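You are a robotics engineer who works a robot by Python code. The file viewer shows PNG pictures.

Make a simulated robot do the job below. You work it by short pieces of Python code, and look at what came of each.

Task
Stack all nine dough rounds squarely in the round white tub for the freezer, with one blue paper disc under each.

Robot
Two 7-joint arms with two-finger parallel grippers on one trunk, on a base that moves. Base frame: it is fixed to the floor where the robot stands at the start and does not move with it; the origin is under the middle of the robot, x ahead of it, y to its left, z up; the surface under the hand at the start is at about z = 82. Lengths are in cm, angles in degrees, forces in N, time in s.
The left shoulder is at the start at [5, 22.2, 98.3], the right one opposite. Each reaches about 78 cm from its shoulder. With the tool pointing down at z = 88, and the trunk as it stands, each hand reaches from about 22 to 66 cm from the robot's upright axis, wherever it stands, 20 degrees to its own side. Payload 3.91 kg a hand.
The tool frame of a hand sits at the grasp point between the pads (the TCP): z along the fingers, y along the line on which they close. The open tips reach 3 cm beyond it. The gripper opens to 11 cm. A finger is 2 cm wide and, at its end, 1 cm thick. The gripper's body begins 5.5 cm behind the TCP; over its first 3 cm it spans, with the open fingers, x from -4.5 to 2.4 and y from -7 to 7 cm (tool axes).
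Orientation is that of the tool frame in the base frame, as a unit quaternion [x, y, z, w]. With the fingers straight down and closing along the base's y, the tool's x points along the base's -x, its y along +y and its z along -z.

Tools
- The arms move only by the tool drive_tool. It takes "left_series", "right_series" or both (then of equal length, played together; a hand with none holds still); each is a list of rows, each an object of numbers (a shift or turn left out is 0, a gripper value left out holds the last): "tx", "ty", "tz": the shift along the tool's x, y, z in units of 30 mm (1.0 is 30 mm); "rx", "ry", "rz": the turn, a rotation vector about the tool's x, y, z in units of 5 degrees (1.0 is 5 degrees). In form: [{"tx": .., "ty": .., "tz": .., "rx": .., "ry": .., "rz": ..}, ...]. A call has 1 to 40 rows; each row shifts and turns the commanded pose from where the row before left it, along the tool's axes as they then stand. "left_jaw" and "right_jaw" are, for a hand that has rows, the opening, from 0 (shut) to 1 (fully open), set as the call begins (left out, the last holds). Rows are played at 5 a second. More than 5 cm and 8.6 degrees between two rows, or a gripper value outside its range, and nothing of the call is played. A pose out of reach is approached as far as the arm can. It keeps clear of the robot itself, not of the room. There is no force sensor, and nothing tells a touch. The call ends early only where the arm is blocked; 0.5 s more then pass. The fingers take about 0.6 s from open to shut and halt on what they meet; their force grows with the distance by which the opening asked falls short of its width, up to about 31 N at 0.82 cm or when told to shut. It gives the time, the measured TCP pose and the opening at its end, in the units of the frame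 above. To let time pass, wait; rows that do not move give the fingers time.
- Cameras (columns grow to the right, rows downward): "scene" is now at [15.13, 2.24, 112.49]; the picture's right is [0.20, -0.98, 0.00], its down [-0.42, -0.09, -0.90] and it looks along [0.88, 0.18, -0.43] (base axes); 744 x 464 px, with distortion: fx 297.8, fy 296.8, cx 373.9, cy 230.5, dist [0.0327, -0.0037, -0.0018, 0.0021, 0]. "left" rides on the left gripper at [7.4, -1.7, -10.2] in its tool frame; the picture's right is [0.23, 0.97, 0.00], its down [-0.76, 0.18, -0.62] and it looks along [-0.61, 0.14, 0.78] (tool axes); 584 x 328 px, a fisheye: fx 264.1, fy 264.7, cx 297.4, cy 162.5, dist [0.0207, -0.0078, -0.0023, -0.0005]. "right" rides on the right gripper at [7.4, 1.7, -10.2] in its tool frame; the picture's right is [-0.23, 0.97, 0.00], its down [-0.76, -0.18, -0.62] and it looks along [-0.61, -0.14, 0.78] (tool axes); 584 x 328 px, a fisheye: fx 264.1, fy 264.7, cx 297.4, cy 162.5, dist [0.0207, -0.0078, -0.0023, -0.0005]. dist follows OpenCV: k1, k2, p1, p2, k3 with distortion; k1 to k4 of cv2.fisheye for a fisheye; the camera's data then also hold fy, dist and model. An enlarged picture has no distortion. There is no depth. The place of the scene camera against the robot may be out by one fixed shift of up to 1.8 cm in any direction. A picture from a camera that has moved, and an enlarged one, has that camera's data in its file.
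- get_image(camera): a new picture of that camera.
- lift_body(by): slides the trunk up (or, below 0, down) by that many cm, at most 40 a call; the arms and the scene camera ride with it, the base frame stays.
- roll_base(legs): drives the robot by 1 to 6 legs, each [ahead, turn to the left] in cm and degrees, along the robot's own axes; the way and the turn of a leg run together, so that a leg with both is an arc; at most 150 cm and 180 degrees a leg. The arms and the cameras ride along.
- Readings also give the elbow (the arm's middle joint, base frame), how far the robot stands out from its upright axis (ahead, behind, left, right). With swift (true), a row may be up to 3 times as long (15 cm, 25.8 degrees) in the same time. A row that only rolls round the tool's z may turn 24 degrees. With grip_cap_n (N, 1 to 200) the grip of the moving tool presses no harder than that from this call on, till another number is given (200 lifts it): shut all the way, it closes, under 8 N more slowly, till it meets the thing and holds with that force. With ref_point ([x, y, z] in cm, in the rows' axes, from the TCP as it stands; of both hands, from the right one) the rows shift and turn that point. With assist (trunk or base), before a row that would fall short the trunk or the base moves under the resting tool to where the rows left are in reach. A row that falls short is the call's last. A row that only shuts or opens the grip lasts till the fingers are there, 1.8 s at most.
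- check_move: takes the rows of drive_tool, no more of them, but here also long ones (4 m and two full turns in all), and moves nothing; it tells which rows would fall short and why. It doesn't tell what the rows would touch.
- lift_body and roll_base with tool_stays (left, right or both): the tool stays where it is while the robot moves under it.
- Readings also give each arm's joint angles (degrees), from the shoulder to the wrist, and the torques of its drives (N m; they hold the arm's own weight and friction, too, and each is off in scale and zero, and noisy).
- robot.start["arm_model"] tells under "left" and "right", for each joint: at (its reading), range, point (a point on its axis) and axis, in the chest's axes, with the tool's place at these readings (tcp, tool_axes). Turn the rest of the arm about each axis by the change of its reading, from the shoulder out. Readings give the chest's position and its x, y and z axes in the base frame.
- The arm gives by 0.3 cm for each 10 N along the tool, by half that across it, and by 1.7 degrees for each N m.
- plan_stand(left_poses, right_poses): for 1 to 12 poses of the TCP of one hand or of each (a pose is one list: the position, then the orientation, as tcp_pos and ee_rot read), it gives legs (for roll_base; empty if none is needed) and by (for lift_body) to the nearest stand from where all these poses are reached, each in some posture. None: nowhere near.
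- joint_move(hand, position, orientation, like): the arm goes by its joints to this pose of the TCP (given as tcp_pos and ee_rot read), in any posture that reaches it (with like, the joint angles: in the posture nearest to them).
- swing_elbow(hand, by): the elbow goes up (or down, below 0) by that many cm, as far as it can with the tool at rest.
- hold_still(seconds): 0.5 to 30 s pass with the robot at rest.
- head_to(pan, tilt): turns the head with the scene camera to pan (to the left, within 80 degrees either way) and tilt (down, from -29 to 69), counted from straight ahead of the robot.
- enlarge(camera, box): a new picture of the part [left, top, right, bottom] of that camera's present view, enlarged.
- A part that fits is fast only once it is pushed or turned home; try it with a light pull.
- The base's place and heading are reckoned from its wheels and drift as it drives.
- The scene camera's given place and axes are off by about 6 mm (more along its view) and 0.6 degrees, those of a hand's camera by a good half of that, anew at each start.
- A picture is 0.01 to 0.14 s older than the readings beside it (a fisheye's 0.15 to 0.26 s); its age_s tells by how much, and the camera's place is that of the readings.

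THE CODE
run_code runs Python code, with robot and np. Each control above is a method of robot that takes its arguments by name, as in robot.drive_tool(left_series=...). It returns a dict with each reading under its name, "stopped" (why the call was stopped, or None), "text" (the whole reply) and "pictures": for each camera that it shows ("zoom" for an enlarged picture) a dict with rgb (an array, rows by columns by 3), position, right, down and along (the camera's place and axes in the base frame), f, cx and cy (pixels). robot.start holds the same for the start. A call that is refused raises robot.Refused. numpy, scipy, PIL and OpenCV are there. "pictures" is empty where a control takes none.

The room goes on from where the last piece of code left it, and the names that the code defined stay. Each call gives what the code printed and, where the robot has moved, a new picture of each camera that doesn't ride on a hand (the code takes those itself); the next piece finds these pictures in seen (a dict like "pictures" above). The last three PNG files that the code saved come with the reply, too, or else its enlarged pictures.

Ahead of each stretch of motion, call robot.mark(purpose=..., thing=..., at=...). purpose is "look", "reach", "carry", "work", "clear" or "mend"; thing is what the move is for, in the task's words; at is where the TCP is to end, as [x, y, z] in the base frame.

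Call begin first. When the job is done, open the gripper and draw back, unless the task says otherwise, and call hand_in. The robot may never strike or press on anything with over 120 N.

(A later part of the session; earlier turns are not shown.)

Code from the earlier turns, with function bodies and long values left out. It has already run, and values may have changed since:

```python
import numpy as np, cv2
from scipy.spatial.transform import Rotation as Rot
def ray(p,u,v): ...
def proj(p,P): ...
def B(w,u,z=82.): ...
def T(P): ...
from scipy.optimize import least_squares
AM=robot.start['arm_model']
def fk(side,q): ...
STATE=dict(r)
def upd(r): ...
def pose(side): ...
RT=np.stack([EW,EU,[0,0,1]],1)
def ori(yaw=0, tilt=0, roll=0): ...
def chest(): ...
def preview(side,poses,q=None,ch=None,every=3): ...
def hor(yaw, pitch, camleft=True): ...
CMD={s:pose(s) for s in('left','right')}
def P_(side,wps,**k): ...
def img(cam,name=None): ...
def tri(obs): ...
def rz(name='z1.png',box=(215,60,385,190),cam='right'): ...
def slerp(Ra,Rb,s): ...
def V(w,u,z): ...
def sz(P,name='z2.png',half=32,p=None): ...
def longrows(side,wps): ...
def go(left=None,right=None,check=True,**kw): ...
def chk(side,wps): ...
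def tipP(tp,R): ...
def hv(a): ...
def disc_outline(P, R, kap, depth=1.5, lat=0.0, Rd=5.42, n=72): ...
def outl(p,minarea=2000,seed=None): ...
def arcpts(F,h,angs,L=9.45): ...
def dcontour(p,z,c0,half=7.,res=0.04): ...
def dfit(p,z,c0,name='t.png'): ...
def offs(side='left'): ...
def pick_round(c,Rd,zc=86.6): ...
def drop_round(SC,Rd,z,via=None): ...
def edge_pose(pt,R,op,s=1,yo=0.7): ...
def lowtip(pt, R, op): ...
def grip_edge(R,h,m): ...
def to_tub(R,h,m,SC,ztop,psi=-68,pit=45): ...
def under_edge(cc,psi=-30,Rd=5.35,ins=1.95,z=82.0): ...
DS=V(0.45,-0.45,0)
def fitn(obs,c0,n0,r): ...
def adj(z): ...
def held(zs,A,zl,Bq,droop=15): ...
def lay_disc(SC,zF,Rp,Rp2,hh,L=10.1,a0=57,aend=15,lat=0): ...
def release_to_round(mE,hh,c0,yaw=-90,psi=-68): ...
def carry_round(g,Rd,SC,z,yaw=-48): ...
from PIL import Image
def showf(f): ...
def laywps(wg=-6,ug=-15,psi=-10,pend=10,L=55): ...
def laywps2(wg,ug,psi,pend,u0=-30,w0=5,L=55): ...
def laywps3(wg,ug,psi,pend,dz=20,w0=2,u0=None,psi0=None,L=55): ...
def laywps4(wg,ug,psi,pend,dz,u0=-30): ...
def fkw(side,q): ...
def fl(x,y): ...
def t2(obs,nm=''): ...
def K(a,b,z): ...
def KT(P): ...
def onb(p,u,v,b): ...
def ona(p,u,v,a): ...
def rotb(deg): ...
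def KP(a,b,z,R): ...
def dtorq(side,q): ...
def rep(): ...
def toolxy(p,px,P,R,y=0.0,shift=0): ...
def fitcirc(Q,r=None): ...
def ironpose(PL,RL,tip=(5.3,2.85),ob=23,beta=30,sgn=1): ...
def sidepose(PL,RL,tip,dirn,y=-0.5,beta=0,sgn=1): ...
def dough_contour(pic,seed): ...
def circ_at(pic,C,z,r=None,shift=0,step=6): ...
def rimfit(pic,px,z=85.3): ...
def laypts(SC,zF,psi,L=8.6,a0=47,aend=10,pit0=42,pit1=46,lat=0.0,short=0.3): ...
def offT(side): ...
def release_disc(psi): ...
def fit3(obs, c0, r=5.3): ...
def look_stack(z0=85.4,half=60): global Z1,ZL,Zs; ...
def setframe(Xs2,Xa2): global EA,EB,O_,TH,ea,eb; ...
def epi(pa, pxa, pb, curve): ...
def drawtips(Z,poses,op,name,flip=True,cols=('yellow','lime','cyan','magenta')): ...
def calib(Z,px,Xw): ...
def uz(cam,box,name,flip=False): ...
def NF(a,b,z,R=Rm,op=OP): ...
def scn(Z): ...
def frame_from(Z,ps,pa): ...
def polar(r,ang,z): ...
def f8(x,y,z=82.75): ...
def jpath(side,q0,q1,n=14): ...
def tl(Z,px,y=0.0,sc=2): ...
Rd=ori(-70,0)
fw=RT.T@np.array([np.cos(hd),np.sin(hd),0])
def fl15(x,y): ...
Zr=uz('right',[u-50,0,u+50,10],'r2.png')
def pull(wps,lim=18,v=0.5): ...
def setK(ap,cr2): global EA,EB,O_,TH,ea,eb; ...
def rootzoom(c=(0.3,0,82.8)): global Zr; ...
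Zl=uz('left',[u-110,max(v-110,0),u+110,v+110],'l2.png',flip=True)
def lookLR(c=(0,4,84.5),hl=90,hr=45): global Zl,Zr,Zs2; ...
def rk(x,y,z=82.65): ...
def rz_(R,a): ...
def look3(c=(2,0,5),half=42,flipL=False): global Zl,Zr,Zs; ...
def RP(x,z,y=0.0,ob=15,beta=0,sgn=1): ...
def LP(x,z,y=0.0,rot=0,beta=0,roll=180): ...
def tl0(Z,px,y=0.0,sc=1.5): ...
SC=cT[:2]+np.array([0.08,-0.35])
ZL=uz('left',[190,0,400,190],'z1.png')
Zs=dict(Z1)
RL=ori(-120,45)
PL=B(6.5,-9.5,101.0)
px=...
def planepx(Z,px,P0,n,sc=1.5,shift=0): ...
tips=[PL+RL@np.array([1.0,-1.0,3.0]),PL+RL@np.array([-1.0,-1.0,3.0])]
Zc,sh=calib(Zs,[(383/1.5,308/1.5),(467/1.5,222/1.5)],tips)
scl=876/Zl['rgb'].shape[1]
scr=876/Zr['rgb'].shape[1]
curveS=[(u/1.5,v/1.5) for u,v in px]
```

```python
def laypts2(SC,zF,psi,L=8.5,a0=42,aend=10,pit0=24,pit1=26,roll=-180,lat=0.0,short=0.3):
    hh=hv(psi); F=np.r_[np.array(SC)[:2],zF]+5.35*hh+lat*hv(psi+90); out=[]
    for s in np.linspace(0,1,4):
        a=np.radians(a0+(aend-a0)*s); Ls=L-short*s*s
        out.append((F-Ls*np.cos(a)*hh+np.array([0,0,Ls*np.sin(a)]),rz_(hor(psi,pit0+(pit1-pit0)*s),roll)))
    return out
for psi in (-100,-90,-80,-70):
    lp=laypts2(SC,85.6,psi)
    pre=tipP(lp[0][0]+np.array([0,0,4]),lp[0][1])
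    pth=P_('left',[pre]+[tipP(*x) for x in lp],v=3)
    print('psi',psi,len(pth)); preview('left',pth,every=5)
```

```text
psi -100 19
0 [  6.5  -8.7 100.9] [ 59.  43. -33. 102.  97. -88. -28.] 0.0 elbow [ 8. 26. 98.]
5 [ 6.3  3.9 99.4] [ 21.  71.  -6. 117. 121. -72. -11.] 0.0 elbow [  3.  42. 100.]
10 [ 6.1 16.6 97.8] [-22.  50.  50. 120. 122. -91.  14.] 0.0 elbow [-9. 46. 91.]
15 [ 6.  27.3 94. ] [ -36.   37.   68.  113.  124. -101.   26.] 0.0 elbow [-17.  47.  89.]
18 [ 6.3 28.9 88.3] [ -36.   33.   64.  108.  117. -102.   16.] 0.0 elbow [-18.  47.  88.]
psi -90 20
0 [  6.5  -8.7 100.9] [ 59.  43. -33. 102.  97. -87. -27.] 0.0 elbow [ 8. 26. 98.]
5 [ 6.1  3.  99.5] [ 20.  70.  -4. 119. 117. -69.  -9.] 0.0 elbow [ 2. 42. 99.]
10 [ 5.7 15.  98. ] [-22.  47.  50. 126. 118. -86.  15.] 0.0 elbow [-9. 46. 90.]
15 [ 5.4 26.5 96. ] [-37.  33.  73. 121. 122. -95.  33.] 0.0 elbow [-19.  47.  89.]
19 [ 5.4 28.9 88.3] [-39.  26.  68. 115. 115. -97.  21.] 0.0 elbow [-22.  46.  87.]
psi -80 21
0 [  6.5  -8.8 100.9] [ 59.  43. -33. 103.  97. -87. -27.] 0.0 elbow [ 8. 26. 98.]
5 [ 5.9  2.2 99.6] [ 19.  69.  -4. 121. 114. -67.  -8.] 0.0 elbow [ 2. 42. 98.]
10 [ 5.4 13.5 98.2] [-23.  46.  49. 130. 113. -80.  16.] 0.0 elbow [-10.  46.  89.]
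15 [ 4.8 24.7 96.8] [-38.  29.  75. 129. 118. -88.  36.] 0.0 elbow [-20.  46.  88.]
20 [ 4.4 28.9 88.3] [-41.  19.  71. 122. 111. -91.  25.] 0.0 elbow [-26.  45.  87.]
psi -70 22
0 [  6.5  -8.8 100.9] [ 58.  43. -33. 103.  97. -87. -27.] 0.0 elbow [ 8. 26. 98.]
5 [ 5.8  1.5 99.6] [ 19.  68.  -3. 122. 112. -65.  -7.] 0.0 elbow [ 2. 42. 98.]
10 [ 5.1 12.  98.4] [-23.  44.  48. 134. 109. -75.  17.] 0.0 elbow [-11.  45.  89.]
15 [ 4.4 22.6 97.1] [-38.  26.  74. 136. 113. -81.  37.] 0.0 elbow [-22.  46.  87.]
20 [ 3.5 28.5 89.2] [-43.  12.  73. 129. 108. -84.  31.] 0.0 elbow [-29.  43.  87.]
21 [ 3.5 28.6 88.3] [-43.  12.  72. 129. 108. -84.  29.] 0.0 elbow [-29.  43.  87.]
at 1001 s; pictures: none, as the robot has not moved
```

```python
def ik_elbow(side,P,R,q0,ez):
    c,C=chest(); pl=C.T@(P-c); Rl=C.T@R; rg=np.array(AM[side]['range'])
    def f(q):
        p,Rq,pts=fk(side,q)
        return np.concatenate([p-pl,Rot.from_matrix(Rl.T@Rq).as_rotvec()*30,[0.3*(T(c+C@pts[3])[2]-ez)]])
    s=least_squares(f,np.clip(np.array(q0,float),rg[:,0]+1,rg[:,1]-1),bounds=(rg[:,0],rg[:,1]))
    return s.x,np.linalg.norm(s.fun[:6]),T(c+C@fk(side,s.x)[2][3])
for ez in (101,102,104):
    qh,e,el=ik_elbow('left',*CMD['left'],STATE['left_joint angles'],ez); print('start',qh.round(0),round(e,2),el.round(0))
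qh,e,el=ik_elbow('left',*CMD['left'],STATE['left_joint angles'],102)
for psi,pit in ((-100,26),(-90,30),(-80,26),(-80,34)):
    lp=laypts2(SC,85.6,psi,pit0=pit,pit1=pit+2)
    pre=tipP(lp[0][0]+np.array([0,0,4]),lp[0][1])
    pth=P_('left',[pre]+[tipP(*x) for x in lp],v=3)
    print('psi',psi,pit,len(pth)); preview('left',pth,q=qh,every=4)
```

```text
start [ 67.  47. -46. 101. 103. -80. -31.] 0.0 [  9.  27. 101.]
start [ 70.  49. -50. 101. 105. -78. -31.] 0.0 [  9.  28. 102.]
start [ 75.  52. -58. 101. 109. -73. -33.] 0.0 [  9.  29. 104.]
psi -100 26 19
0 [  6.5  -8.7 100.9] [ 69.  51. -49. 102. 106. -77. -30.] 0.0 elbow [  9.  29. 102.]
4 [ 6.4  1.3 99.7] [ 54.  77. -44. 115. 125. -64. -19.] 0.0 elbow [  5.  41. 104.]
8 [ 6.2 11.5 98.5] [ 51. 107. -58. 121. 156. -55. -28.] 0.0 elbow [ -4.  49. 113.]
12 [ 6.1 21.7 97.3] [ 65. 123. -82. 119. 164. -63. -20.] 0.0 elbow [-13.  53. 114.]
16 [ 6.1 27.9 91.5] [ 71. 127. -99. 112. 163. -66. -19.] 0.0 elbow [-15.  53. 113.]
18 [ 6.3 28.8 88.4] [  71.  124. -104.  109.  162.  -65.  -24.] 0.0 elbow [-14.  53. 112.]
psi -90 30 20
0 [  6.5  -8.7 100.9] [ 69.  51. -49. 103. 106. -77. -29.] 0.0 elbow [  9.  29. 102.]
4 [ 6.2  0.6 99.8] [ 55.  76. -44. 117. 121. -62. -16.] 0.0 elbow [  5.  41. 104.]
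8 [ 5.9 10.1 98.7] [ 52. 107. -57. 126. 151. -48. -23.] 0.0 elbow [ -5.  50. 113.]
12 [ 5.6 19.6 97.6] [ 61. 127. -78. 127. 164. -52. -20.] 0.0 elbow [-14.  53. 116.]
16 [ 5.4 27.2 94.3] [ 67. 135. -93. 122. 163. -57. -11.] 0.0 elbow [-19.  53. 116.]
19 [ 5.4 28.8 88.6] [  69.  131. -103.  118.  161.  -54.  -19.] 0.0 elbow [-17.  54. 114.]
psi -80 26 21
0 [  6.5  -8.8 100.9] [ 68.  51. -49. 103. 106. -77. -30.] 0.0 elbow [  9.  29. 102.]
4 [ 6.  -0.  99.9] [ 53.  77. -43. 118. 121. -59. -17.] 0.0 elbow [  5.  41. 104.]
8 [ 5.6  8.9 98.8] [ 52. 107. -59. 128. 154. -41. -28.] 0.0 elbow [ -5.  50. 113.]
12 [ 5.2 17.9 97.7] [ 68. 127. -84. 131. 164. -44. -22.] 0.0 elbow [-15.  53. 114.]
16 [ 4.8 26.4 96.1] [ 73. 142. -95. 128. 164. -50.  -8.] 0.0 elbow [-23.  53. 114.]
20 [ 4.4 28.8 88.4] [  77.  139. -111.  123.  160.  -48.  -16.] 0.0 elbow [-22.  54. 112.]
psi -80 34 21
0 [  6.5  -8.8 100.9] [ 69.  51. -49. 103. 105. -77. -29.] 0.0 elbow [  9.  29. 102.]
4 [  6.   -0.1 100. ] [ 55.  76. -44. 119. 118. -60. -13.] 0.0 elbow [  5.  41. 104.]
8 [ 5.6  8.8 99. ] [ 53. 107. -57. 129. 145. -42. -16.] 0.0 elbow [ -5.  50. 113.]
12 [ 5.2 17.7 98. ] [ 59. 128. -74. 133. 161. -42. -16.] 0.0 elbow [-15.  52. 117.]
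16 [ 4.8 26.2 96.5] [ 62. 143. -86. 131. 164. -47.  -5.] 0.0 elbow [-22.  52. 118.]
20 [ 4.5 28.6 88.8] [  66.  138. -103.  126.  160.  -42.  -13.] 0.0 elbow [-20.  53. 116.]
at 1001 s; pictures: none, as the robot has not moved
```

```python
robot.mark(purpose='carry',thing='blue paper disc',at=B(4.6,28.8,88.5).tolist())
r=upd(robot.swing_elbow(hand='left',by=4)); print(STATE['left_joint angles'],T(np.array(STATE['left_elbow'])).round(1))
r=upd(robot.head_to(pan=55,tilt=42))
for psi,pit in ((-80,24),(-85,26),(-90,28)):
    lp=laypts2(SC+np.array([0.0,0.2]),85.6,psi,a0=pit+20,pit0=pit,pit1=pit+1)
    pre=tipP(lp[0][0]+np.array([0,0,3]),lp[0][1])
    pth=P_('left',[pre]+[tipP(*x) for x in lp],v=3)
    print(psi,pit,chk('left',pth)[:600])
```

```text
[67.8, 48.5, -47.0, 101.4, 103.6, -79.2, -30.7] [  8.9  27.6 101.5]
-80 24 every row is in reach
-85 26 every row is in reach
-90 28 every row is in reach
at 1004 s; pictures: scene
```

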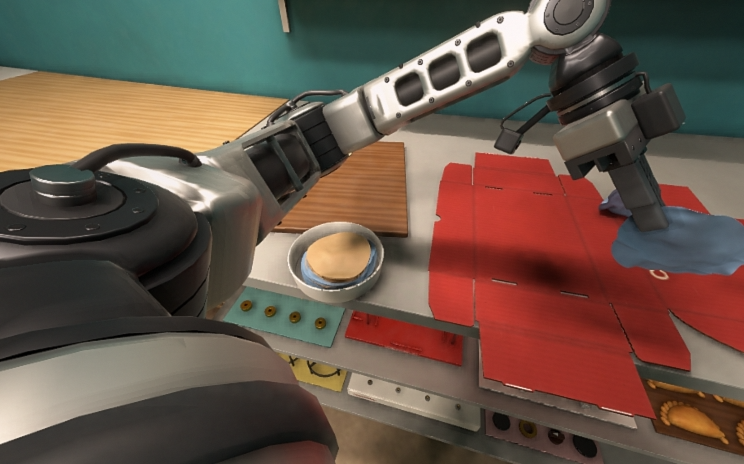

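```python
psi=-82; pit=24
lp=laypts2(SC+np.array([0.0,0.2]),85.6,psi,a0=pit+20,pit0=pit,pit1=pit+1)
pre=tipP(lp[0][0]+np.array([0,0,2.5]),lp[0][1])
mid=tipP(np.array([5.2,20.0,97.5]),slerp(CMD['left'][1],pre[1],0.85))
pth=P_('left',[mid,pre],v=3,blend=3)
go(left=pth)
print(STATE['left_joint angles'],T(np.array(STATE['left_elbow'])).round(1),offT('left'))
look_stack(half=60)
```

```text
left wuz [ 5.02 27.38 95.12] off [ 0.15  0.19 -0.1 ] rot [ 0.2 -0.   0.1] w 0.16 q [83.0, 142.0, -100.0, 126.0, 158.0, -55.0, -2.0] elb [-24.  54. 110.]
right wuz [ -0.78 -21.71 105.76] off [-0.22  0.02 -0.14] rot [-0.   0.2  0.1] w 5.07 q [94.0, 29.0, -79.0, 76.0, -45.0, 70.0, -56.0] elb [-37. -37. 110.]
t 1007.9 stopped None
[82.8, 142.2, -100.1, 125.5, 157.5, -55.2, -2.4] [-23.5  53.8 110.2] [ 0.15  0.19 -0.1 ]
at 1008 s; pictures: scene, z0.png, z1.png
```

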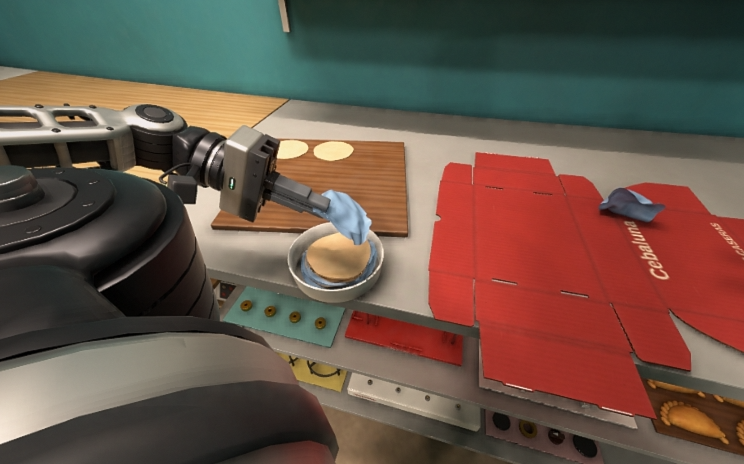

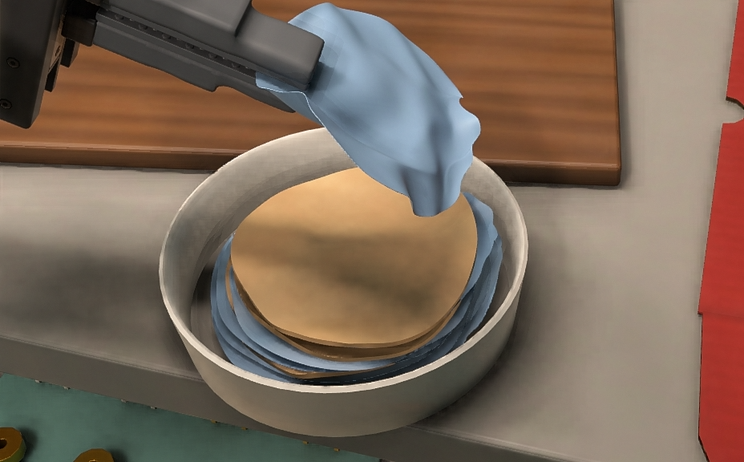

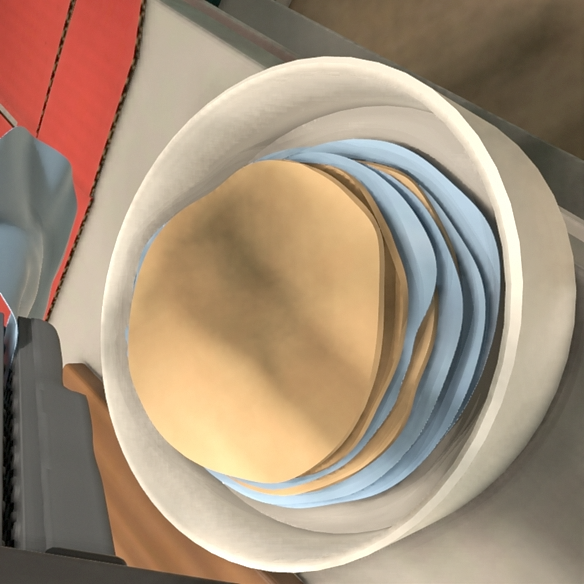

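```python
Pt=pose('left')[0]+3*pose('left')[1][:,2]; X=Pt+V(0.4,-3,-3)
Z2=sz(X,'s.png',half=34); Image.open('s.png').resize((1116,693),Image.BICUBIC).save('s.png')
L=img('left'); u,v=proj(L,X)[0]; print(u,v)
ZL2=uz('left',[u-85,max(v-85,0),u+85,v+85],'l.png'); Image.open('l.png').resize((876,876),Image.BICUBIC).save('l.png')
R_=img('right'); u,v=proj(R_,X)[0]; print(u,v); Image.fromarray(R_['rgb']).save('r.png')
print(T(Pt))
```

```text
319.6028883593331 100.21347825904718
202.278429061459 -8.060664478572392
[ 5.4  24.66 93.91]
at 1008 s; pictures: s.png, l.png, r.png
```

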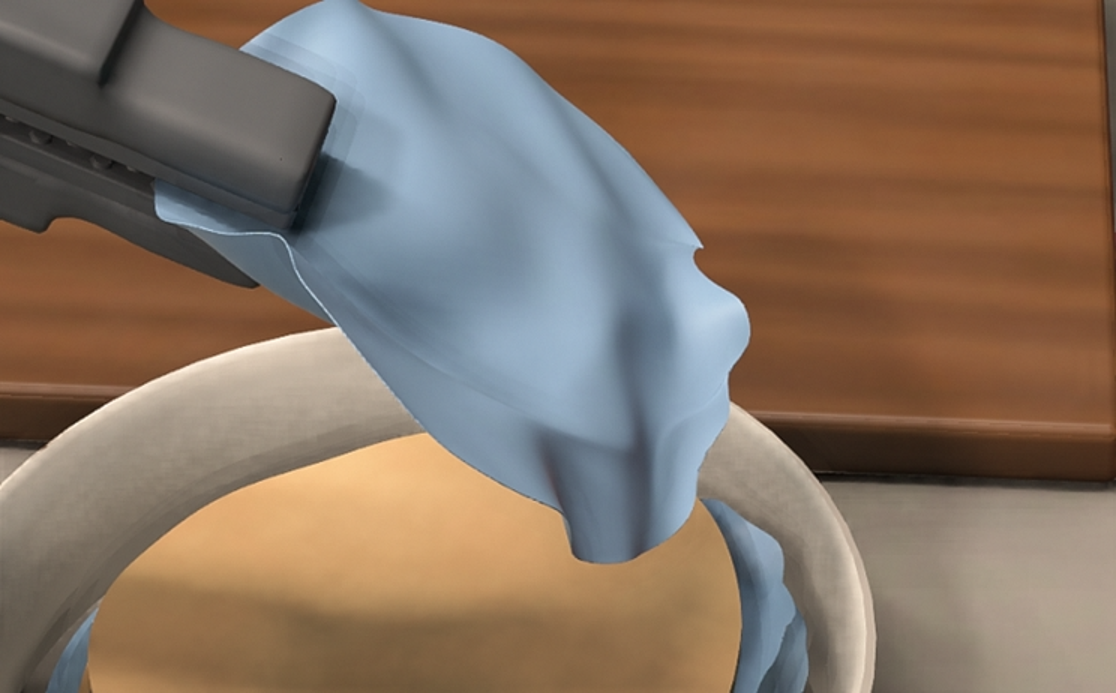

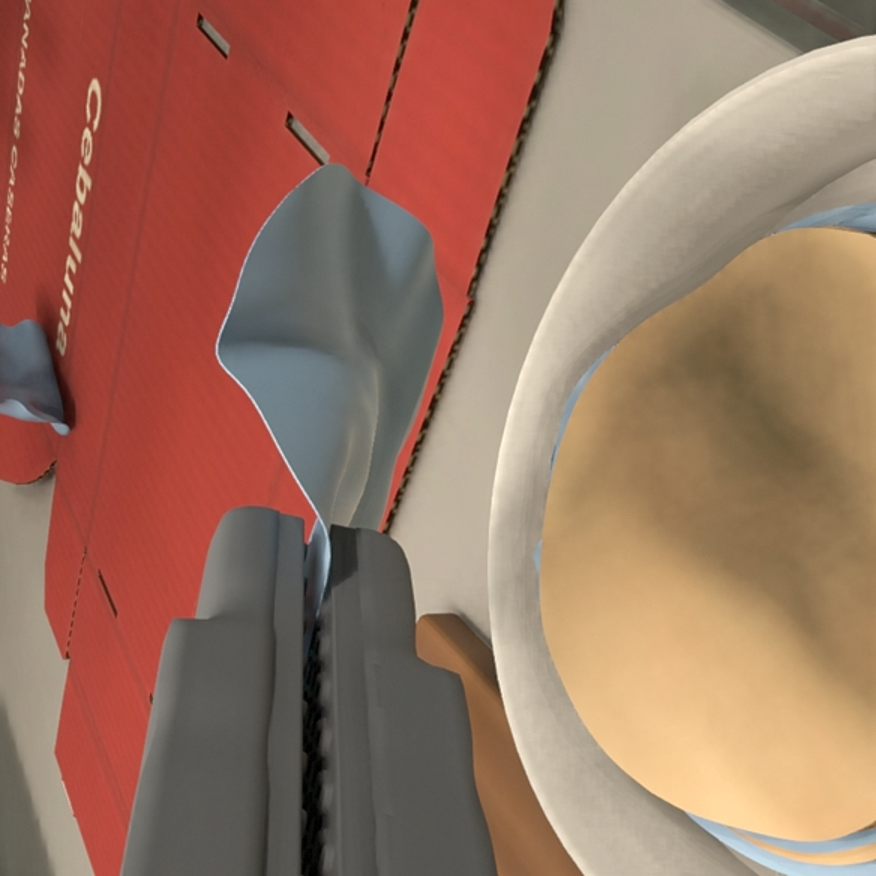

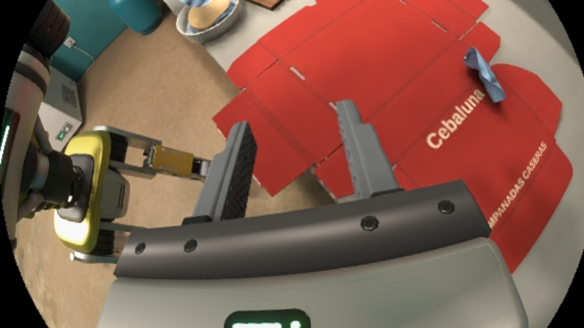

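```python
Pl,Rl=pose('left')
Zc,sh=calib(Z2,[(290/1.5,215/1.5),(333/1.5,95/1.5)],[Pl+Rl@np.array([1,-1.08,3.0]),Pl+Rl@np.array([-1,-1.08,3.0])]); print(sh)
cs=[(160,215),(230,232),(283,238),(305,285),(340,330),(390,390),(430,435),(490,480),(545,503),(565,520),(578,560),(630,560),(680,530),(697,495),(703,460),(728,415),(730,372),(748,335),(738,298),(697,265),(702,247)]
cs=[(u/1.5,v/1.5) for u,v in cs]
RIM=[]
for q in [(217,350),(240,275),(290,195),(335,165),(380,195),(432,237),(443,315),(420,400)]:
    X,e=epi(ZL2,(q[0]/1.5,q[1]/1.5),Zc,cs); RIM.append(X); print(q,T(X).round(2),(Rl.T@(X-Pl)).round(2),e)
# top round outline
ro=[(232,250),(245,215),(290,187),(340,171),(470,205),(478,250),(462,300),(425,335),(370,345),(300,338),(255,305)]
rl=[(130,330),(140,260),(185,205),(260,161),(320,172),(365,210),(383,260),(378,360),(345,435),(280,478),(205,468),(150,420)]
print(fit3([(Zs,ro),(ZL,rl)],[5.4,23.3,85.1],r=4.9))
print(fit3([(Zs,ro),(ZL,rl)],[5.4,23.3,85.1],r=5.1))
```

```text
[ 0.59 -0.48  0.44]
(217, 350) [ 2.73 23.43 95.54] [ 2.82 -1.84  3.12] 0.2
(240, 275) [ 4.36 18.16 93.  ] [ 1.93 -1.71  9.13] 0.6
(290, 195) [ 3.03 18.2  92.54] [ 3.24 -1.2   9.11] 0.2
(335, 165) [ 1.68 20.46 93.16] [ 4.27 -0.79  6.63] 0.2
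(380, 195) [ 2.24 19.75 91.96] [ 3.82 -0.01  7.83] 0.7
(432, 237) [ 2.7  19.83 90.96] [3.35 0.91 8.23] 1.9
(443, 315) [ 3.63 20.28 90.59] [2.37 1.38 8.09] 0.4
(420, 400) [ 5.8  19.06 89.53] [0.39 1.74 9.89] 0.4
(array([ 5.5 , 23.25, 85.21, -0.09,  0.02]), 0.24)
(array([ 5.62, 23.19, 85.13, -0.03,  0.01]), 0.25)
at 1008 s; pictures: none, as the robot has not moved
```

```python
Rf=lambda p: rz_(hor(psi,p),-180)
o=offT('left')
tps=[((5.5,23.9,90.9),24),((5.42,24.7,89.2),24),((5.3,25.7,87.9),24.5),((5.2,26.4,87.0),25)]
go(left=P_('left',[tipP(np.array(t)-o,Rf(p)) for t,p in tps],v=1.5,blend=0.8))
print(T(pose('left')[0]+3*pose('left')[1][:,2]))
look_stack(half=45)
```

```text
left wuz [ 4.86 28.9  88.4 ] off [ 0.19 -0.    0.03] rot [-0.  -0.1  0.3] w 0.16 q [90.0, 141.0, -114.0, 119.0, 151.0, -55.0, -9.0] elb [-23.  54. 107.]
right wuz [ -0.79 -21.72 105.77] off [-0.23  0.01 -0.13] rot [-0.   0.2  0.1] w 5.07 q [94.0, 29.0, -79.0, 76.0, -45.0, 70.0, -56.0] elb [-37. -37. 110.]
t 1009.6 stopped None
[ 5.25 26.21 87.13]
at 1010 s; pictures: scene, z0.png, z1.png
```

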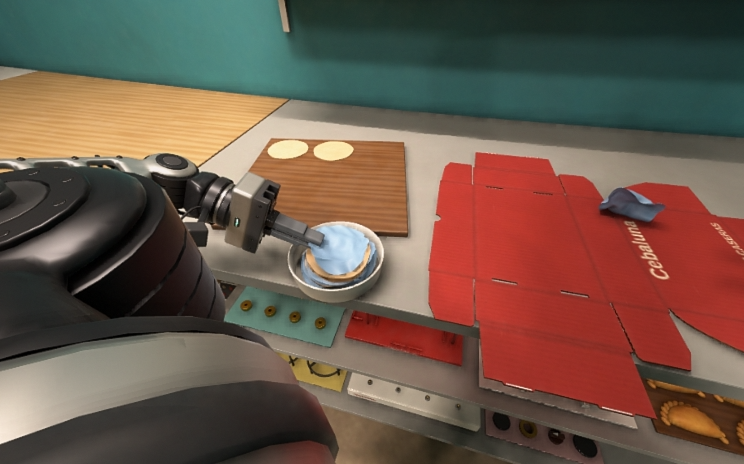

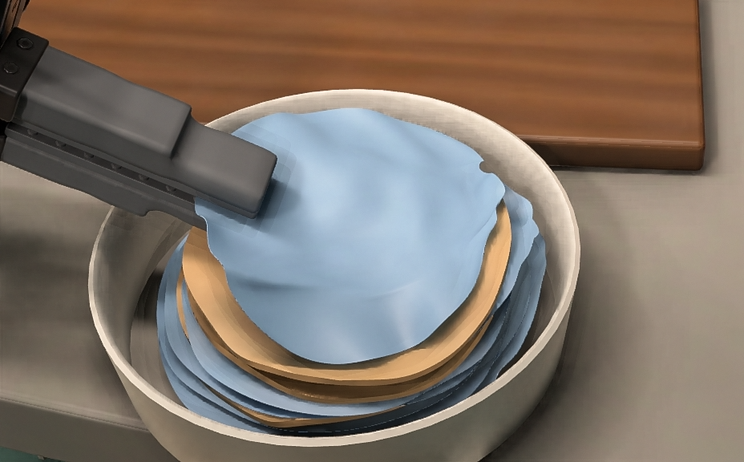

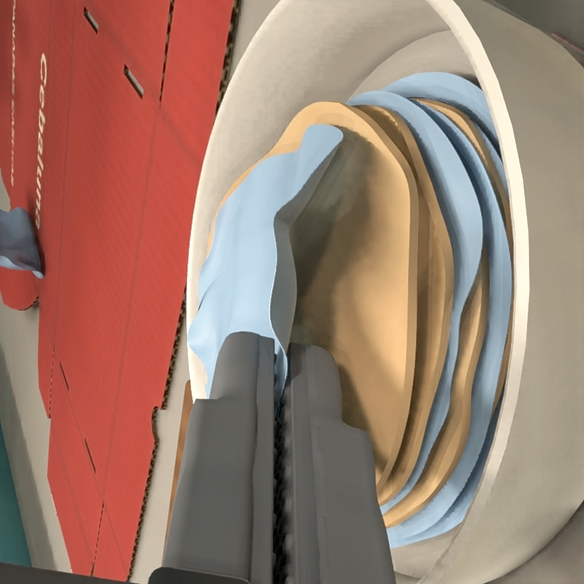

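```python
do=[(235,130),(280,112),(360,108),(430,122),(480,150),(503,190),(485,250),(465,310),(420,345),(340,364),(280,345),(235,290),(210,240),(197,205)]
zs=[87.6,87.2,86.6,86.0,85.5,85.4,85.4,85.5,85.4,85.4,86.3,87.5,87.8,87.8]
def onz(Z,u,v,z):
    o=T(np.array(Z['position'])); d=RT.T@ray(Z,u,v); return o+d*(z-o[2])/d[2]
Q=np.array([onz(Zs,u,v,z)[:2] for (u,v),z in zip(do,zs)]); print(Q.round(1).tolist()); print(fitcirc(Q))
ro=[(190,232),(183,260),(200,310),(260,365),(340,380),(400,375),(460,335),(500,280),(510,230),(503,205)]
Q=np.array([onz(Zs,u,v,85.15)[:2] for (u,v) in ro]); print(fitcirc(Q),fitcirc(Q,5.1))
cl=[(343,135),(310,180),(278,213),(277,265),(272,310),(283,350)]
for q in [(343,135),(278,213),(272,310)]:
    X,e=epi(ZL,q,Zs,do[7:]); print(T(X).round(2),e)
```

```text
[[7.2, 27.8], [8.8, 26.9], [10.2, 24.8], [10.8, 22.6], [10.4, 20.8], [8.9, 19.6], [6.2, 19.5], [3.6, 19.4], [2.1, 20.3], [0.9, 22.2], [0.4, 23.8], [1.1, 25.2], [2.4, 26.5], [3.7, 27.4]]
(array([ 5.74, 23.4 ,  4.78]), array([-0.19, -0.14, -0.08,  0.32,  0.55,  0.12, -0.83, -0.23,  0.  ,  0.2 ,  0.53,  0.23, -0.25, -0.24]))
(array([ 5.39, 23.6 ,  5.  ]), array([ 0.06,  0.03, -0.17, -0.01,  0.06,  0.22, -0.1 , -0.18,  0.01,  0.1 ])) (array([ 5.48, 23.63,  5.3 ]), array([-0.07, -0.07, -0.23, -0.02,  0.06,  0.22, -0.12, -0.24, -0.09, -0.02]))
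[ 0.74 24.1  86.23] 0.9
[ 1.55 25.78 88.09] 2.0
[ 2.81 26.85 88.28] 1.1
at 1010 s; pictures: none, as the robot has not moved
```

```python
hh=hv(psi); P,R=CMD['left']; m=T(P+3*R[:,2])
robot.mark(purpose='clear',thing='blue paper disc',at=B(*(m-4.5*hh+np.array([0,0,8]))).tolist())
wps=[tipP(m-1.2*hh+np.array([0,0,0.35]),Rf(30)),tipP(m-2.7*hh+np.array([0,0,1.2]),Rf(38)),tipP(m-3.6*hh+np.array([0,0,3.2]),Rf(46)),tipP(m-3.8*hh+np.array([0,0,5.5]),Rf(52))]
go(left=[CMD['left']]*2+P_('left',wps,v=1.2,va=6,blend=0.5),lj=1.3)
look_stack(half=45)
```

```text
left wuz [ 4.39 31.74 94.91] off [ 0.12 -0.07 -0.06] rot [0.2 0.  0. ] w 1.27 q [68.0, 145.0, -82.0, 128.0, 139.0, -60.0, 16.0] elb [-24.  53. 116.]
right wuz [ -0.78 -21.72 105.76] off [-0.22  0.01 -0.14] rot [-0.   0.2  0.1] w 5.07 q [94.0, 29.0, -79.0, 76.0, -45.0, 70.0, -56.0] elb [-37. -37. 110.]
t 1012.5 stopped None
at 1013 s; pictures: scene, z0.png, z1.png
```

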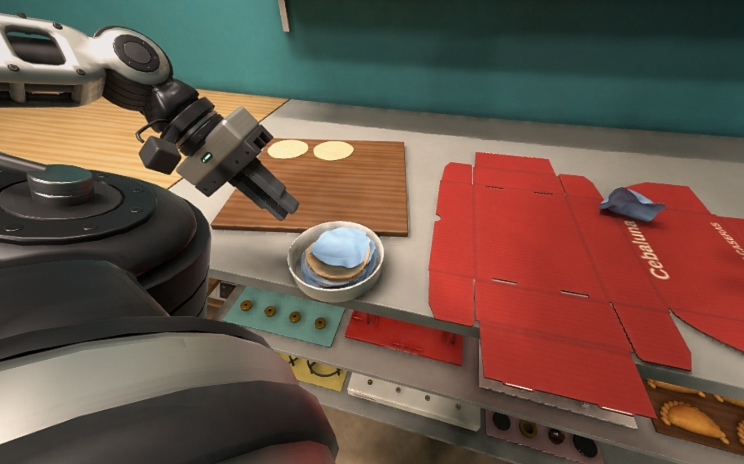

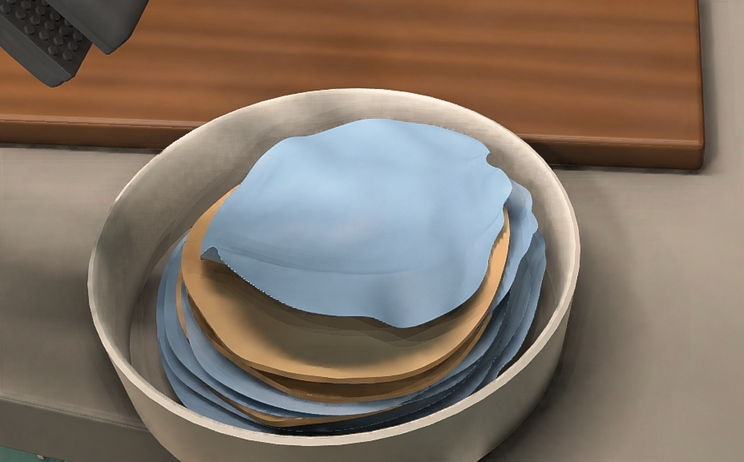

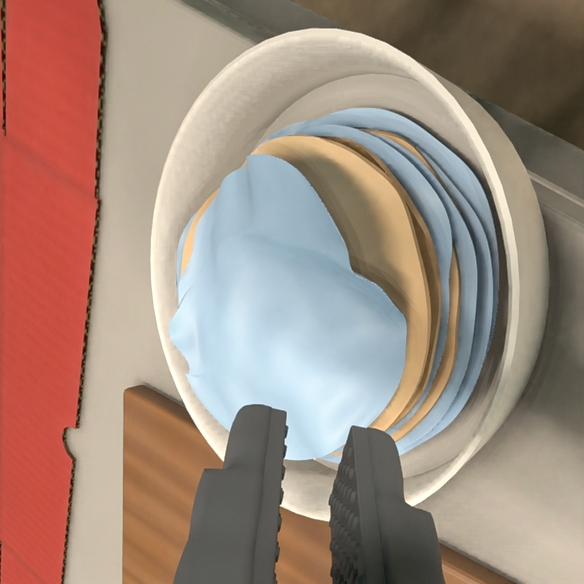

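```python
pairs=[((213,249),(352,270)),((202,258),(375,285)),((400,327),(250,155)),((488,152),(190,372)),((511,185),(169,333))]
for a,b in pairs:
    X,e=tri([(Zs,*a),(ZL,*b)]); print(T(X).round(2),e)
cl=[(250,155),(285,160),(320,200),(345,245),(352,270),(375,285),(400,305),(407,340),(400,385),(380,418),(345,445),(315,459),(285,458),(235,440),(205,410),(186,385),(190,372),(169,333),(185,290),(195,240),(225,180),(250,155)]
so=[(400,327),(330,316),(270,298),(213,249),(215,215),(240,185),(285,139),(330,130),(380,119),(440,126),(488,152),(511,185),(497,235),(470,295)]
segs=[(0,2),(1,4),(1,4),(3,6),(6,10),(7,11),(9,13),(10,14),(11,15),(13,17),(15,18),(16,19),(18,21),(19,22)]
Q=[]
for q,(i,j) in zip(so,segs):
    X,e=epi(Zs,q,ZL,cl[i:j]); Q.append(T(X)); print(q,T(X).round(2),e)
Q=np.array(Q); print(fitcirc(Q[:,:2]))
```

```text
[ 2.39 26.28 87.72] [[3.6, -5.6], [5.8, -4.4]]
[ 2.59 26.77 87.07] [[4.4, -6.6], [7.0, -5.2]]
[ 1.92 20.7  86.32] [[0.9, -1.7], [1.4, -1.2]]
[ 9.71 20.32 86.19] [[0.6, -1.9], [1.3, -1.1]]
[ 8.58 19.18 86.32] [[2.9, -8.0], [5.4, -4.7]]
(400, 327) [ 1.95 20.76 86.19] 0.5
(330, 316) [ 1.8  22.79 86.25] 0.3
(270, 298) [ 1.51 24.26 87.17] 20.2
(213, 249) [ 2.79 26.64 87.04] 3.4
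(215, 215) [ 5.38 27.94 85.56] 0.2
(240, 185) [ 6.96 27.78 85.4 ] 1.0
(285, 139) [ 8.81 26.9  85.98] 1.0
(330, 130) [10.04 25.85 85.54] 0.7
(380, 119) [10.78 24.36 85.7 ] 0.7
(440, 126) [ 8.78 21.59 87.74] 0.5
(488, 152) [ 9.09 20.16 86.7 ] 0.3
(511, 185) [ 8.15 19.16 86.39] 0.8
(497, 235) [ 6.22 19.08 86.11] 0.4
(470, 295) [ 3.95 19.28 85.82] 1.1
(array([ 5.92, 23.5 ,  4.5 ]), array([ 0.33, -0.32, -0.02, -0.06, -0.03, -0.09, -0.03,  0.25,  0.44, -1.06,  0.1 ,  0.38, -0.07,  0.16]))
at 1013 s; pictures: none, as the robot has not moved
```

```python
print(fw, globals().get('dv'), Rd.round(2))
Rd=ori(-70,0)
c0=np.array([40.3,37.2]); fw2=np.array(fw)[:2]
tg=(B(*(c0-17*fw2),90.5),Rd)
mid=(B(14,39,96),slerp(CMD['left'][1],Rd,0.5))
pth=P_('left',[mid,tg],v=3.5,blend=4); preview('left',pth); print(chk('left',pth))
# rounds from the scene picture
p=img('scene'); ps=dict(p); ps['position']=np.array(p['position'])+DS
for u,v in ((333,150),(288,149)): print(onz(ps,u,v,83.6))
```

```text
[ 0.77 -0.64  0.  ] [-0.87 -0.5 ] [[-0.54  0.84  0.  ]
 [ 0.84  0.54  0.  ]
 [ 0.    0.   -1.  ]]
0 [ 4.8 32.2 95. ] [ 68. 144. -81. 126. 138. -61.  14.] 0.0 elbow [-23.  53. 117.]
3 [ 9.8 35.9 95.6] [ 65. 132. -75. 111. 132. -74.  -1.] 0.0 elbow [-17.  53. 116.]
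6 [15.2 39.8 95.4] [ 62. 121. -68.  95. 122. -85. -20.] 0.0 elbow [-11.  52. 115.]
9 [22.1 44.6 92.6] [ 57. 108. -65.  76. 109. -88. -46.] 0.0 elbow [ -6.  50. 113.]
12 [27.3 48.1 90.5] [ 55.  98. -61.  60.  97. -88. -66.] 0.0 elbow [ -2.  48. 110.]
every row is in reach
[40.45 37.6  83.6 ]
[38.03 48.81 83.6 ]
at 1013 s; pictures: scene
```

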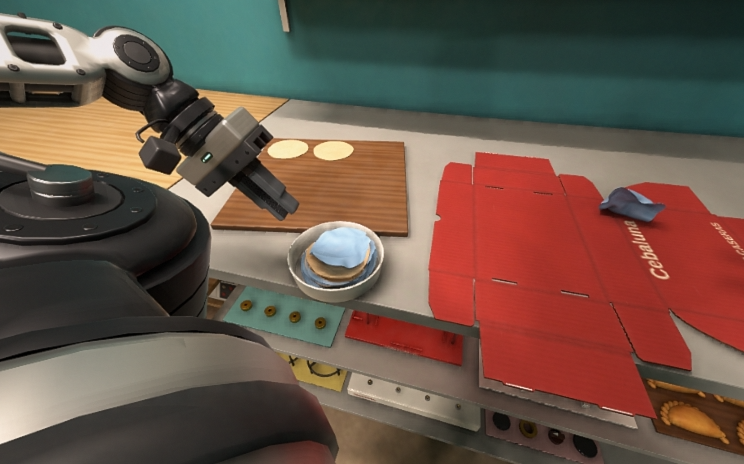

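```python
c0=np.array([40.35,37.35])
robot.mark(purpose='reach',thing='dough round',at=B(*c0,85.6).tolist())
tg=(B(*(c0-17*fw2),90.5),Rd)
go(left=P_('left',[mid,tg],v=3.5,blend=4),lj=7,cap=200)
r=upd(robot.roll_base(legs=[[17,0]])); print(r['stopped'],STATE['robot x, y, heading'])
for s in CMD: CMD[s]=pose(s)
print(T(pose('left')[0]),T(pose('right')[0]))
c,e=dfit(img('left'),83.5,c0); print(c,e)
```

```text
left wuz [27.27 48.38 90.47] off [-0.05  0.11 -0.03] rot [ 0.2  0.  -0.1] w 6.95 q [55.0, 98.0, -60.0, 59.0, 96.0, -89.0, -67.0] elb [ -1.  48. 110.]
right wuz [ -0.79 -21.73 105.77] off [-0.23  0.   -0.13] rot [-0.   0.2  0.1] w 5.07 q [94.0, 29.0, -79.0, 76.0, -45.0, 70.0, -56.0] elb [-37. -37. 110.]
t 1015.5 stopped None
None [16.28, 3.56, -27.5]
[40.16 37.56 90.5 ] [ 12.2  -32.64 105.73]
[39.83 37.95] 0.16
at 1017 s; pictures: scene, t.png
```

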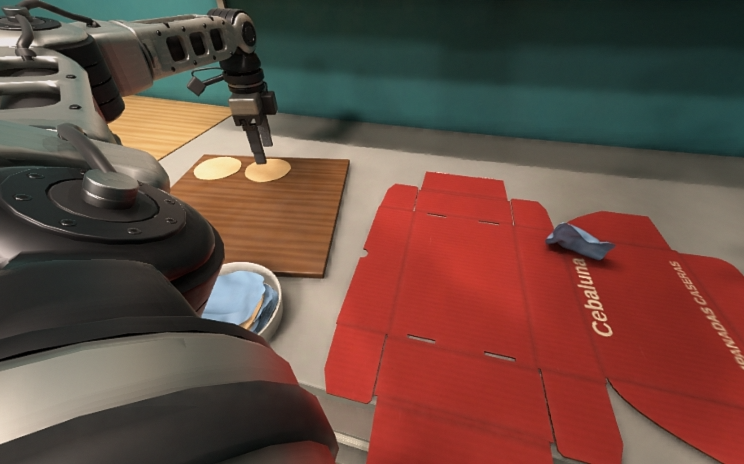

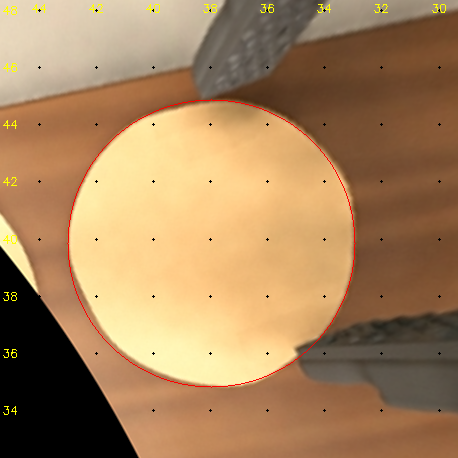

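```python
g=pick_round(c,Rd)
r=upd(robot.hold_still(seconds=0.5)); print(STATE['left_width'])
z=rz('z1.png',(160,20,440,230),'left')
```

```text
pressed [39.78 37.84 86.59]
5.68
0.51 [39.73 37.84 86.55]
0.55
at 1021 s; pictures: scene, z3.png, z1.png
```

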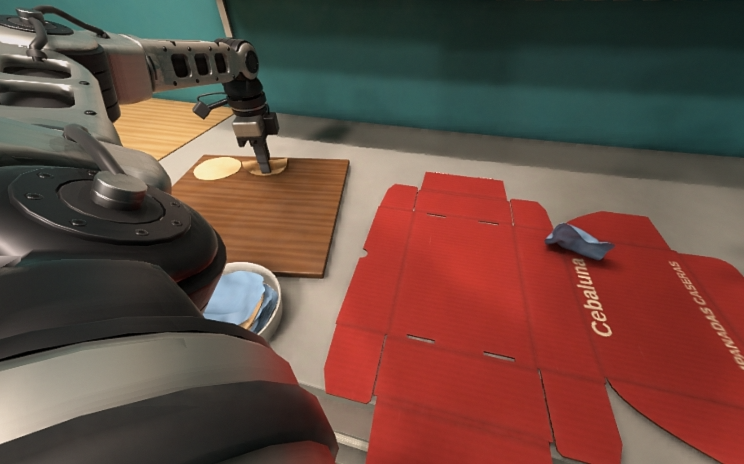

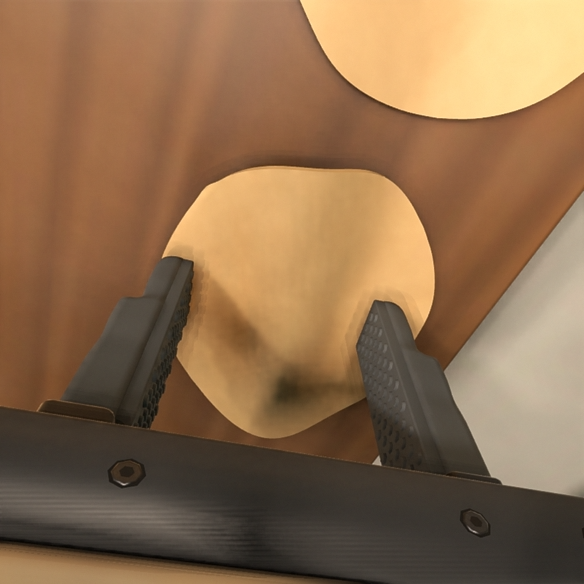

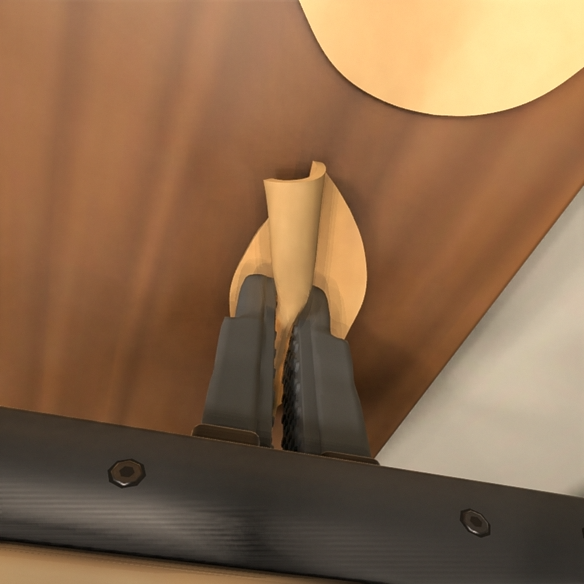

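```python
robot.mark(purpose='carry',thing='dough round',at=B(5.4,23.5,94).tolist())
dv=np.array([-0.87,-0.5])
go(left=P_('left',[(B(*(g+1.3*dv),91.5),Rd),(B(*(SC+17*fw2),95.7),Rd)],v=2.5,blend=2))
print(STATE['left_width'])
z=rz('z1.png',(160,20,440,230),'left')
```

```text
left wuz [18.17 12.46 95.76] off [-0.22 -0.15  0.06] rot [-0.  -0.3 -0.3] w 0.54 q [55.0, 110.0, -45.0, 135.0, 106.0, -90.0, 1.0] elb [  7.  39. 114.]
right wuz [ 12.14 -32.73 105.79] off [-0.06 -0.09  0.06] rot [-0.2 -0.1 -0.1] w 5.07 q [94.0, 29.0, -79.0, 76.0, -45.0, 70.0, -56.0] elb [-24. -48. 110.]
t 1025.7 stopped None
0.54
at 1026 s; pictures: scene, z1.png
```

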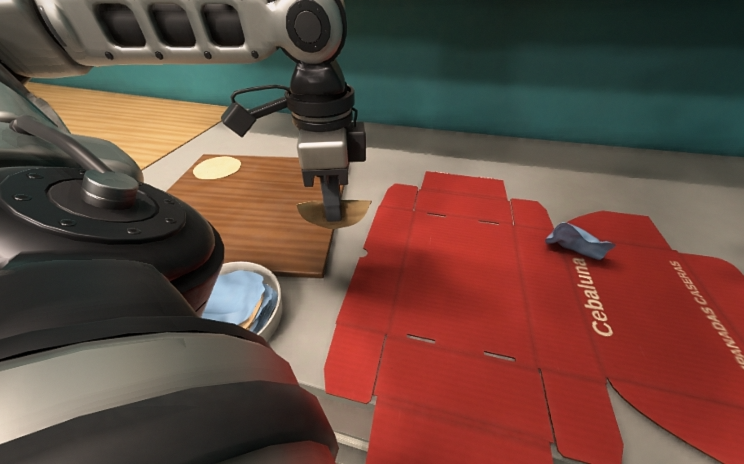

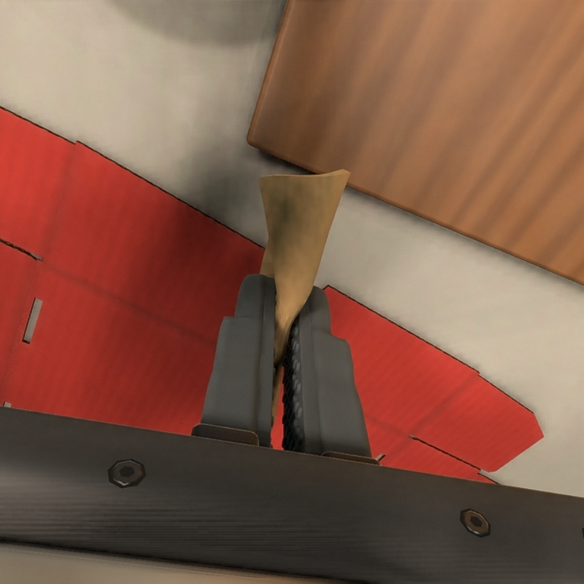

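```python
r=upd(robot.roll_base(legs=[[-17,0]])); print(r['stopped'],STATE['robot x, y, heading'])
for s in CMD: CMD[s]=pose(s)
print(T(pose('left')[0]),STATE['left_width'])
look_stack(half=60)
```

```text
None [1.2, 11.39, -27.9]
[ 5.14 23.78 95.73] 0.54
at 1028 s; pictures: scene, z0.png, z1.png
```

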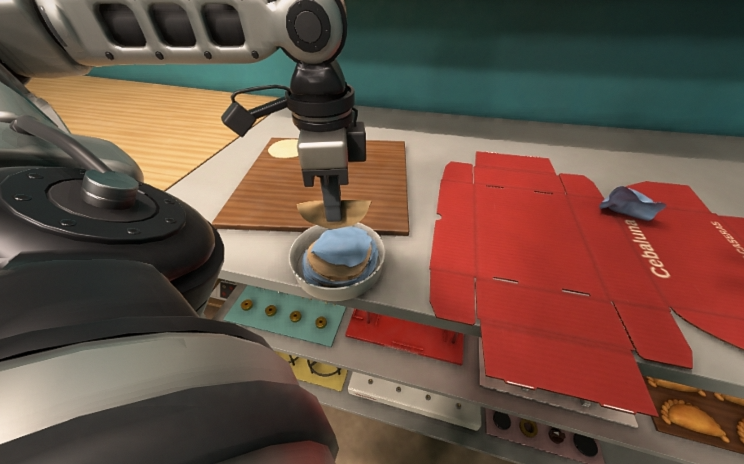

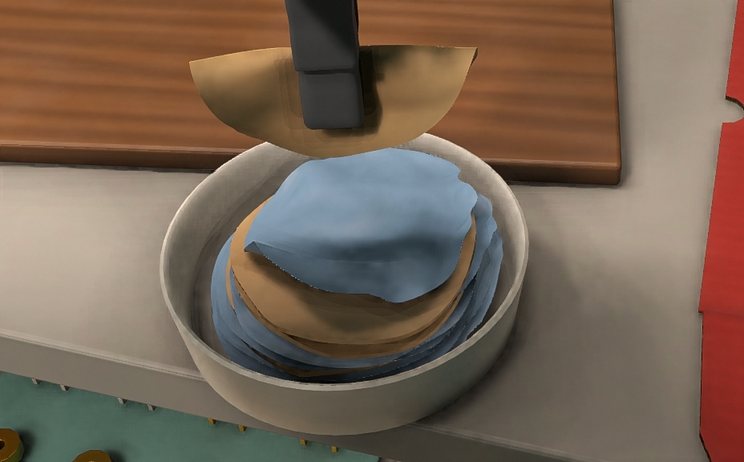

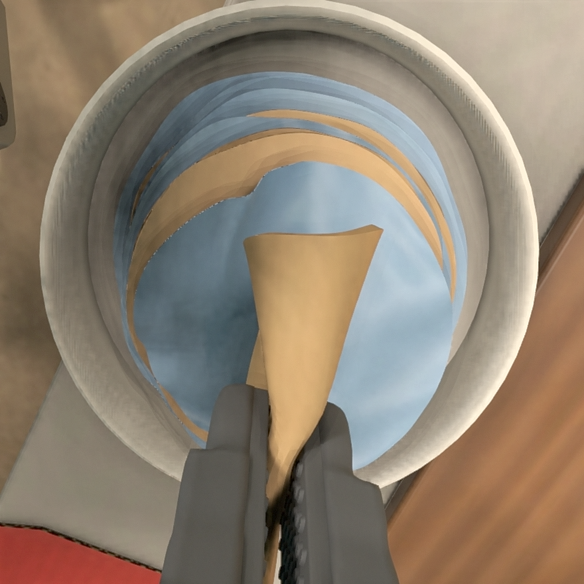

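```python
rl=[(40,250),(52,180),(85,105),(140,45),(215,8),(380,8),(450,45),(500,105),(532,190),(537,270),(515,360),(470,425),(400,480),(130,450),(80,390),(50,320)]
Q=np.array([onz(ZL,u,v,85.3)[:2] for u,v in rl]); print('rim L',fitcirc(Q))
rs=[(161,255),(180,210),(230,162),(490,160),(520,205),(529,250),(515,310),(460,362),(380,388),(300,390),(230,368),(175,315)]
Q=np.array([onz(Zs,u,v,85.3)[:2] for u,v in rs]); print('rim S',fitcirc(Q))
print(fit3([(ZL,rl),(Zs,rs)],[5.3,23.8,85.3],r=7.35))
r7=[(135,335),(133,280),(160,210),(205,160),(270,135),(330,137),(390,170),(425,225),(440,265)]
Q=np.array([onz(ZL,u,v,85.1)[:2] for u,v in r7]); print('round7',fitcirc(Q),fitcirc(Q,5.0))
Pl,Rl=pose('left')
print(toolxy(Zs,[(190,62),(477,47),(333,157),(303,128),(362,126)],Pl,Rl,-0.6).round(2))
print(toolxy(ZL,[(245,238),(315,234),(382,229)],Pl,Rl,0).round(2))
```

```text
rim L (array([ 5.23, 23.85,  7.49]), array([-0.01, -0.06, -0.01,  0.02, -0.03,  0.05,  0.11,  0.04, -0.05, -0.08, -0.02, -0.04,  0.05,  0.09, -0.  , -0.04]))
rim S (array([ 5.33, 23.8 ,  7.5 ]), array([ 0.06,  0.02,  0.  ,  0.14, -0.16, -0.17,  0.1 ,  0.17,  0.  , -0.03, -0.06, -0.08]))
(array([ 5.13, 23.81, 85.54, -0.03, -0.01]), 0.1)
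round7 (array([ 5.3 , 23.61,  4.79]), array([ 0.1 , -0.03, -0.12, -0.02,  0.03,  0.09,  0.07, -0.09, -0.02])) (array([ 5.49, 23.41,  5.3 ]), array([-0.09, -0.12, -0.12,  0.03,  0.09,  0.13,  0.05, -0.19, -0.19]))
[[ 4.57 -0.6   0.32]
 [-5.25 -0.6   0.45]
 [ 0.17 -0.6   5.05]
 [ 1.11 -0.6   3.56]
 [-1.02 -0.6   3.66]]
[[-44.33   0.   184.35]
 [  3.13   0.     7.  ]
 [  5.29   0.    -1.02]]
at 1028 s; pictures: none, as the robot has not moved
```

```python
go(left=P_('left',[(B(5.3,23.75,94.3),Rd)],v=1.2),quiet=True)
print(T(pose('left')[0]))
o=offs(); 
if np.linalg.norm(T(pose('left')[0])[:2]-[5.3,23.75])>0.2: print('off',o)
robot.mark(purpose='clear',thing='dough round',at=B(5.3,23.75,94.3).tolist())
go(left=[CMD['left']]*4,lj=5)
look_stack(half=45)
```

```text
[ 5.45 23.66 94.4 ]
left wuz [ 5.44 23.66 94.41] off [ 0.14 -0.09  0.11] rot [ 0.1  0.4 -0.3] w 5.02 q [54.0, 109.0, -47.0, 135.0, 104.0, -88.0, 1.0] elb [ -6.  50. 114.]
right wuz [ -0.89 -21.52 105.88] off [-0.04  0.04 -0.02] rot [0. 0. 0.] w 5.07 q [94.0, 29.0, -79.0, 76.0, -45.0, 70.0, -56.0] elb [-37. -37. 110.]
t 1030.2 stopped None
at 1030 s; pictures: scene, z0.png, z1.png
```

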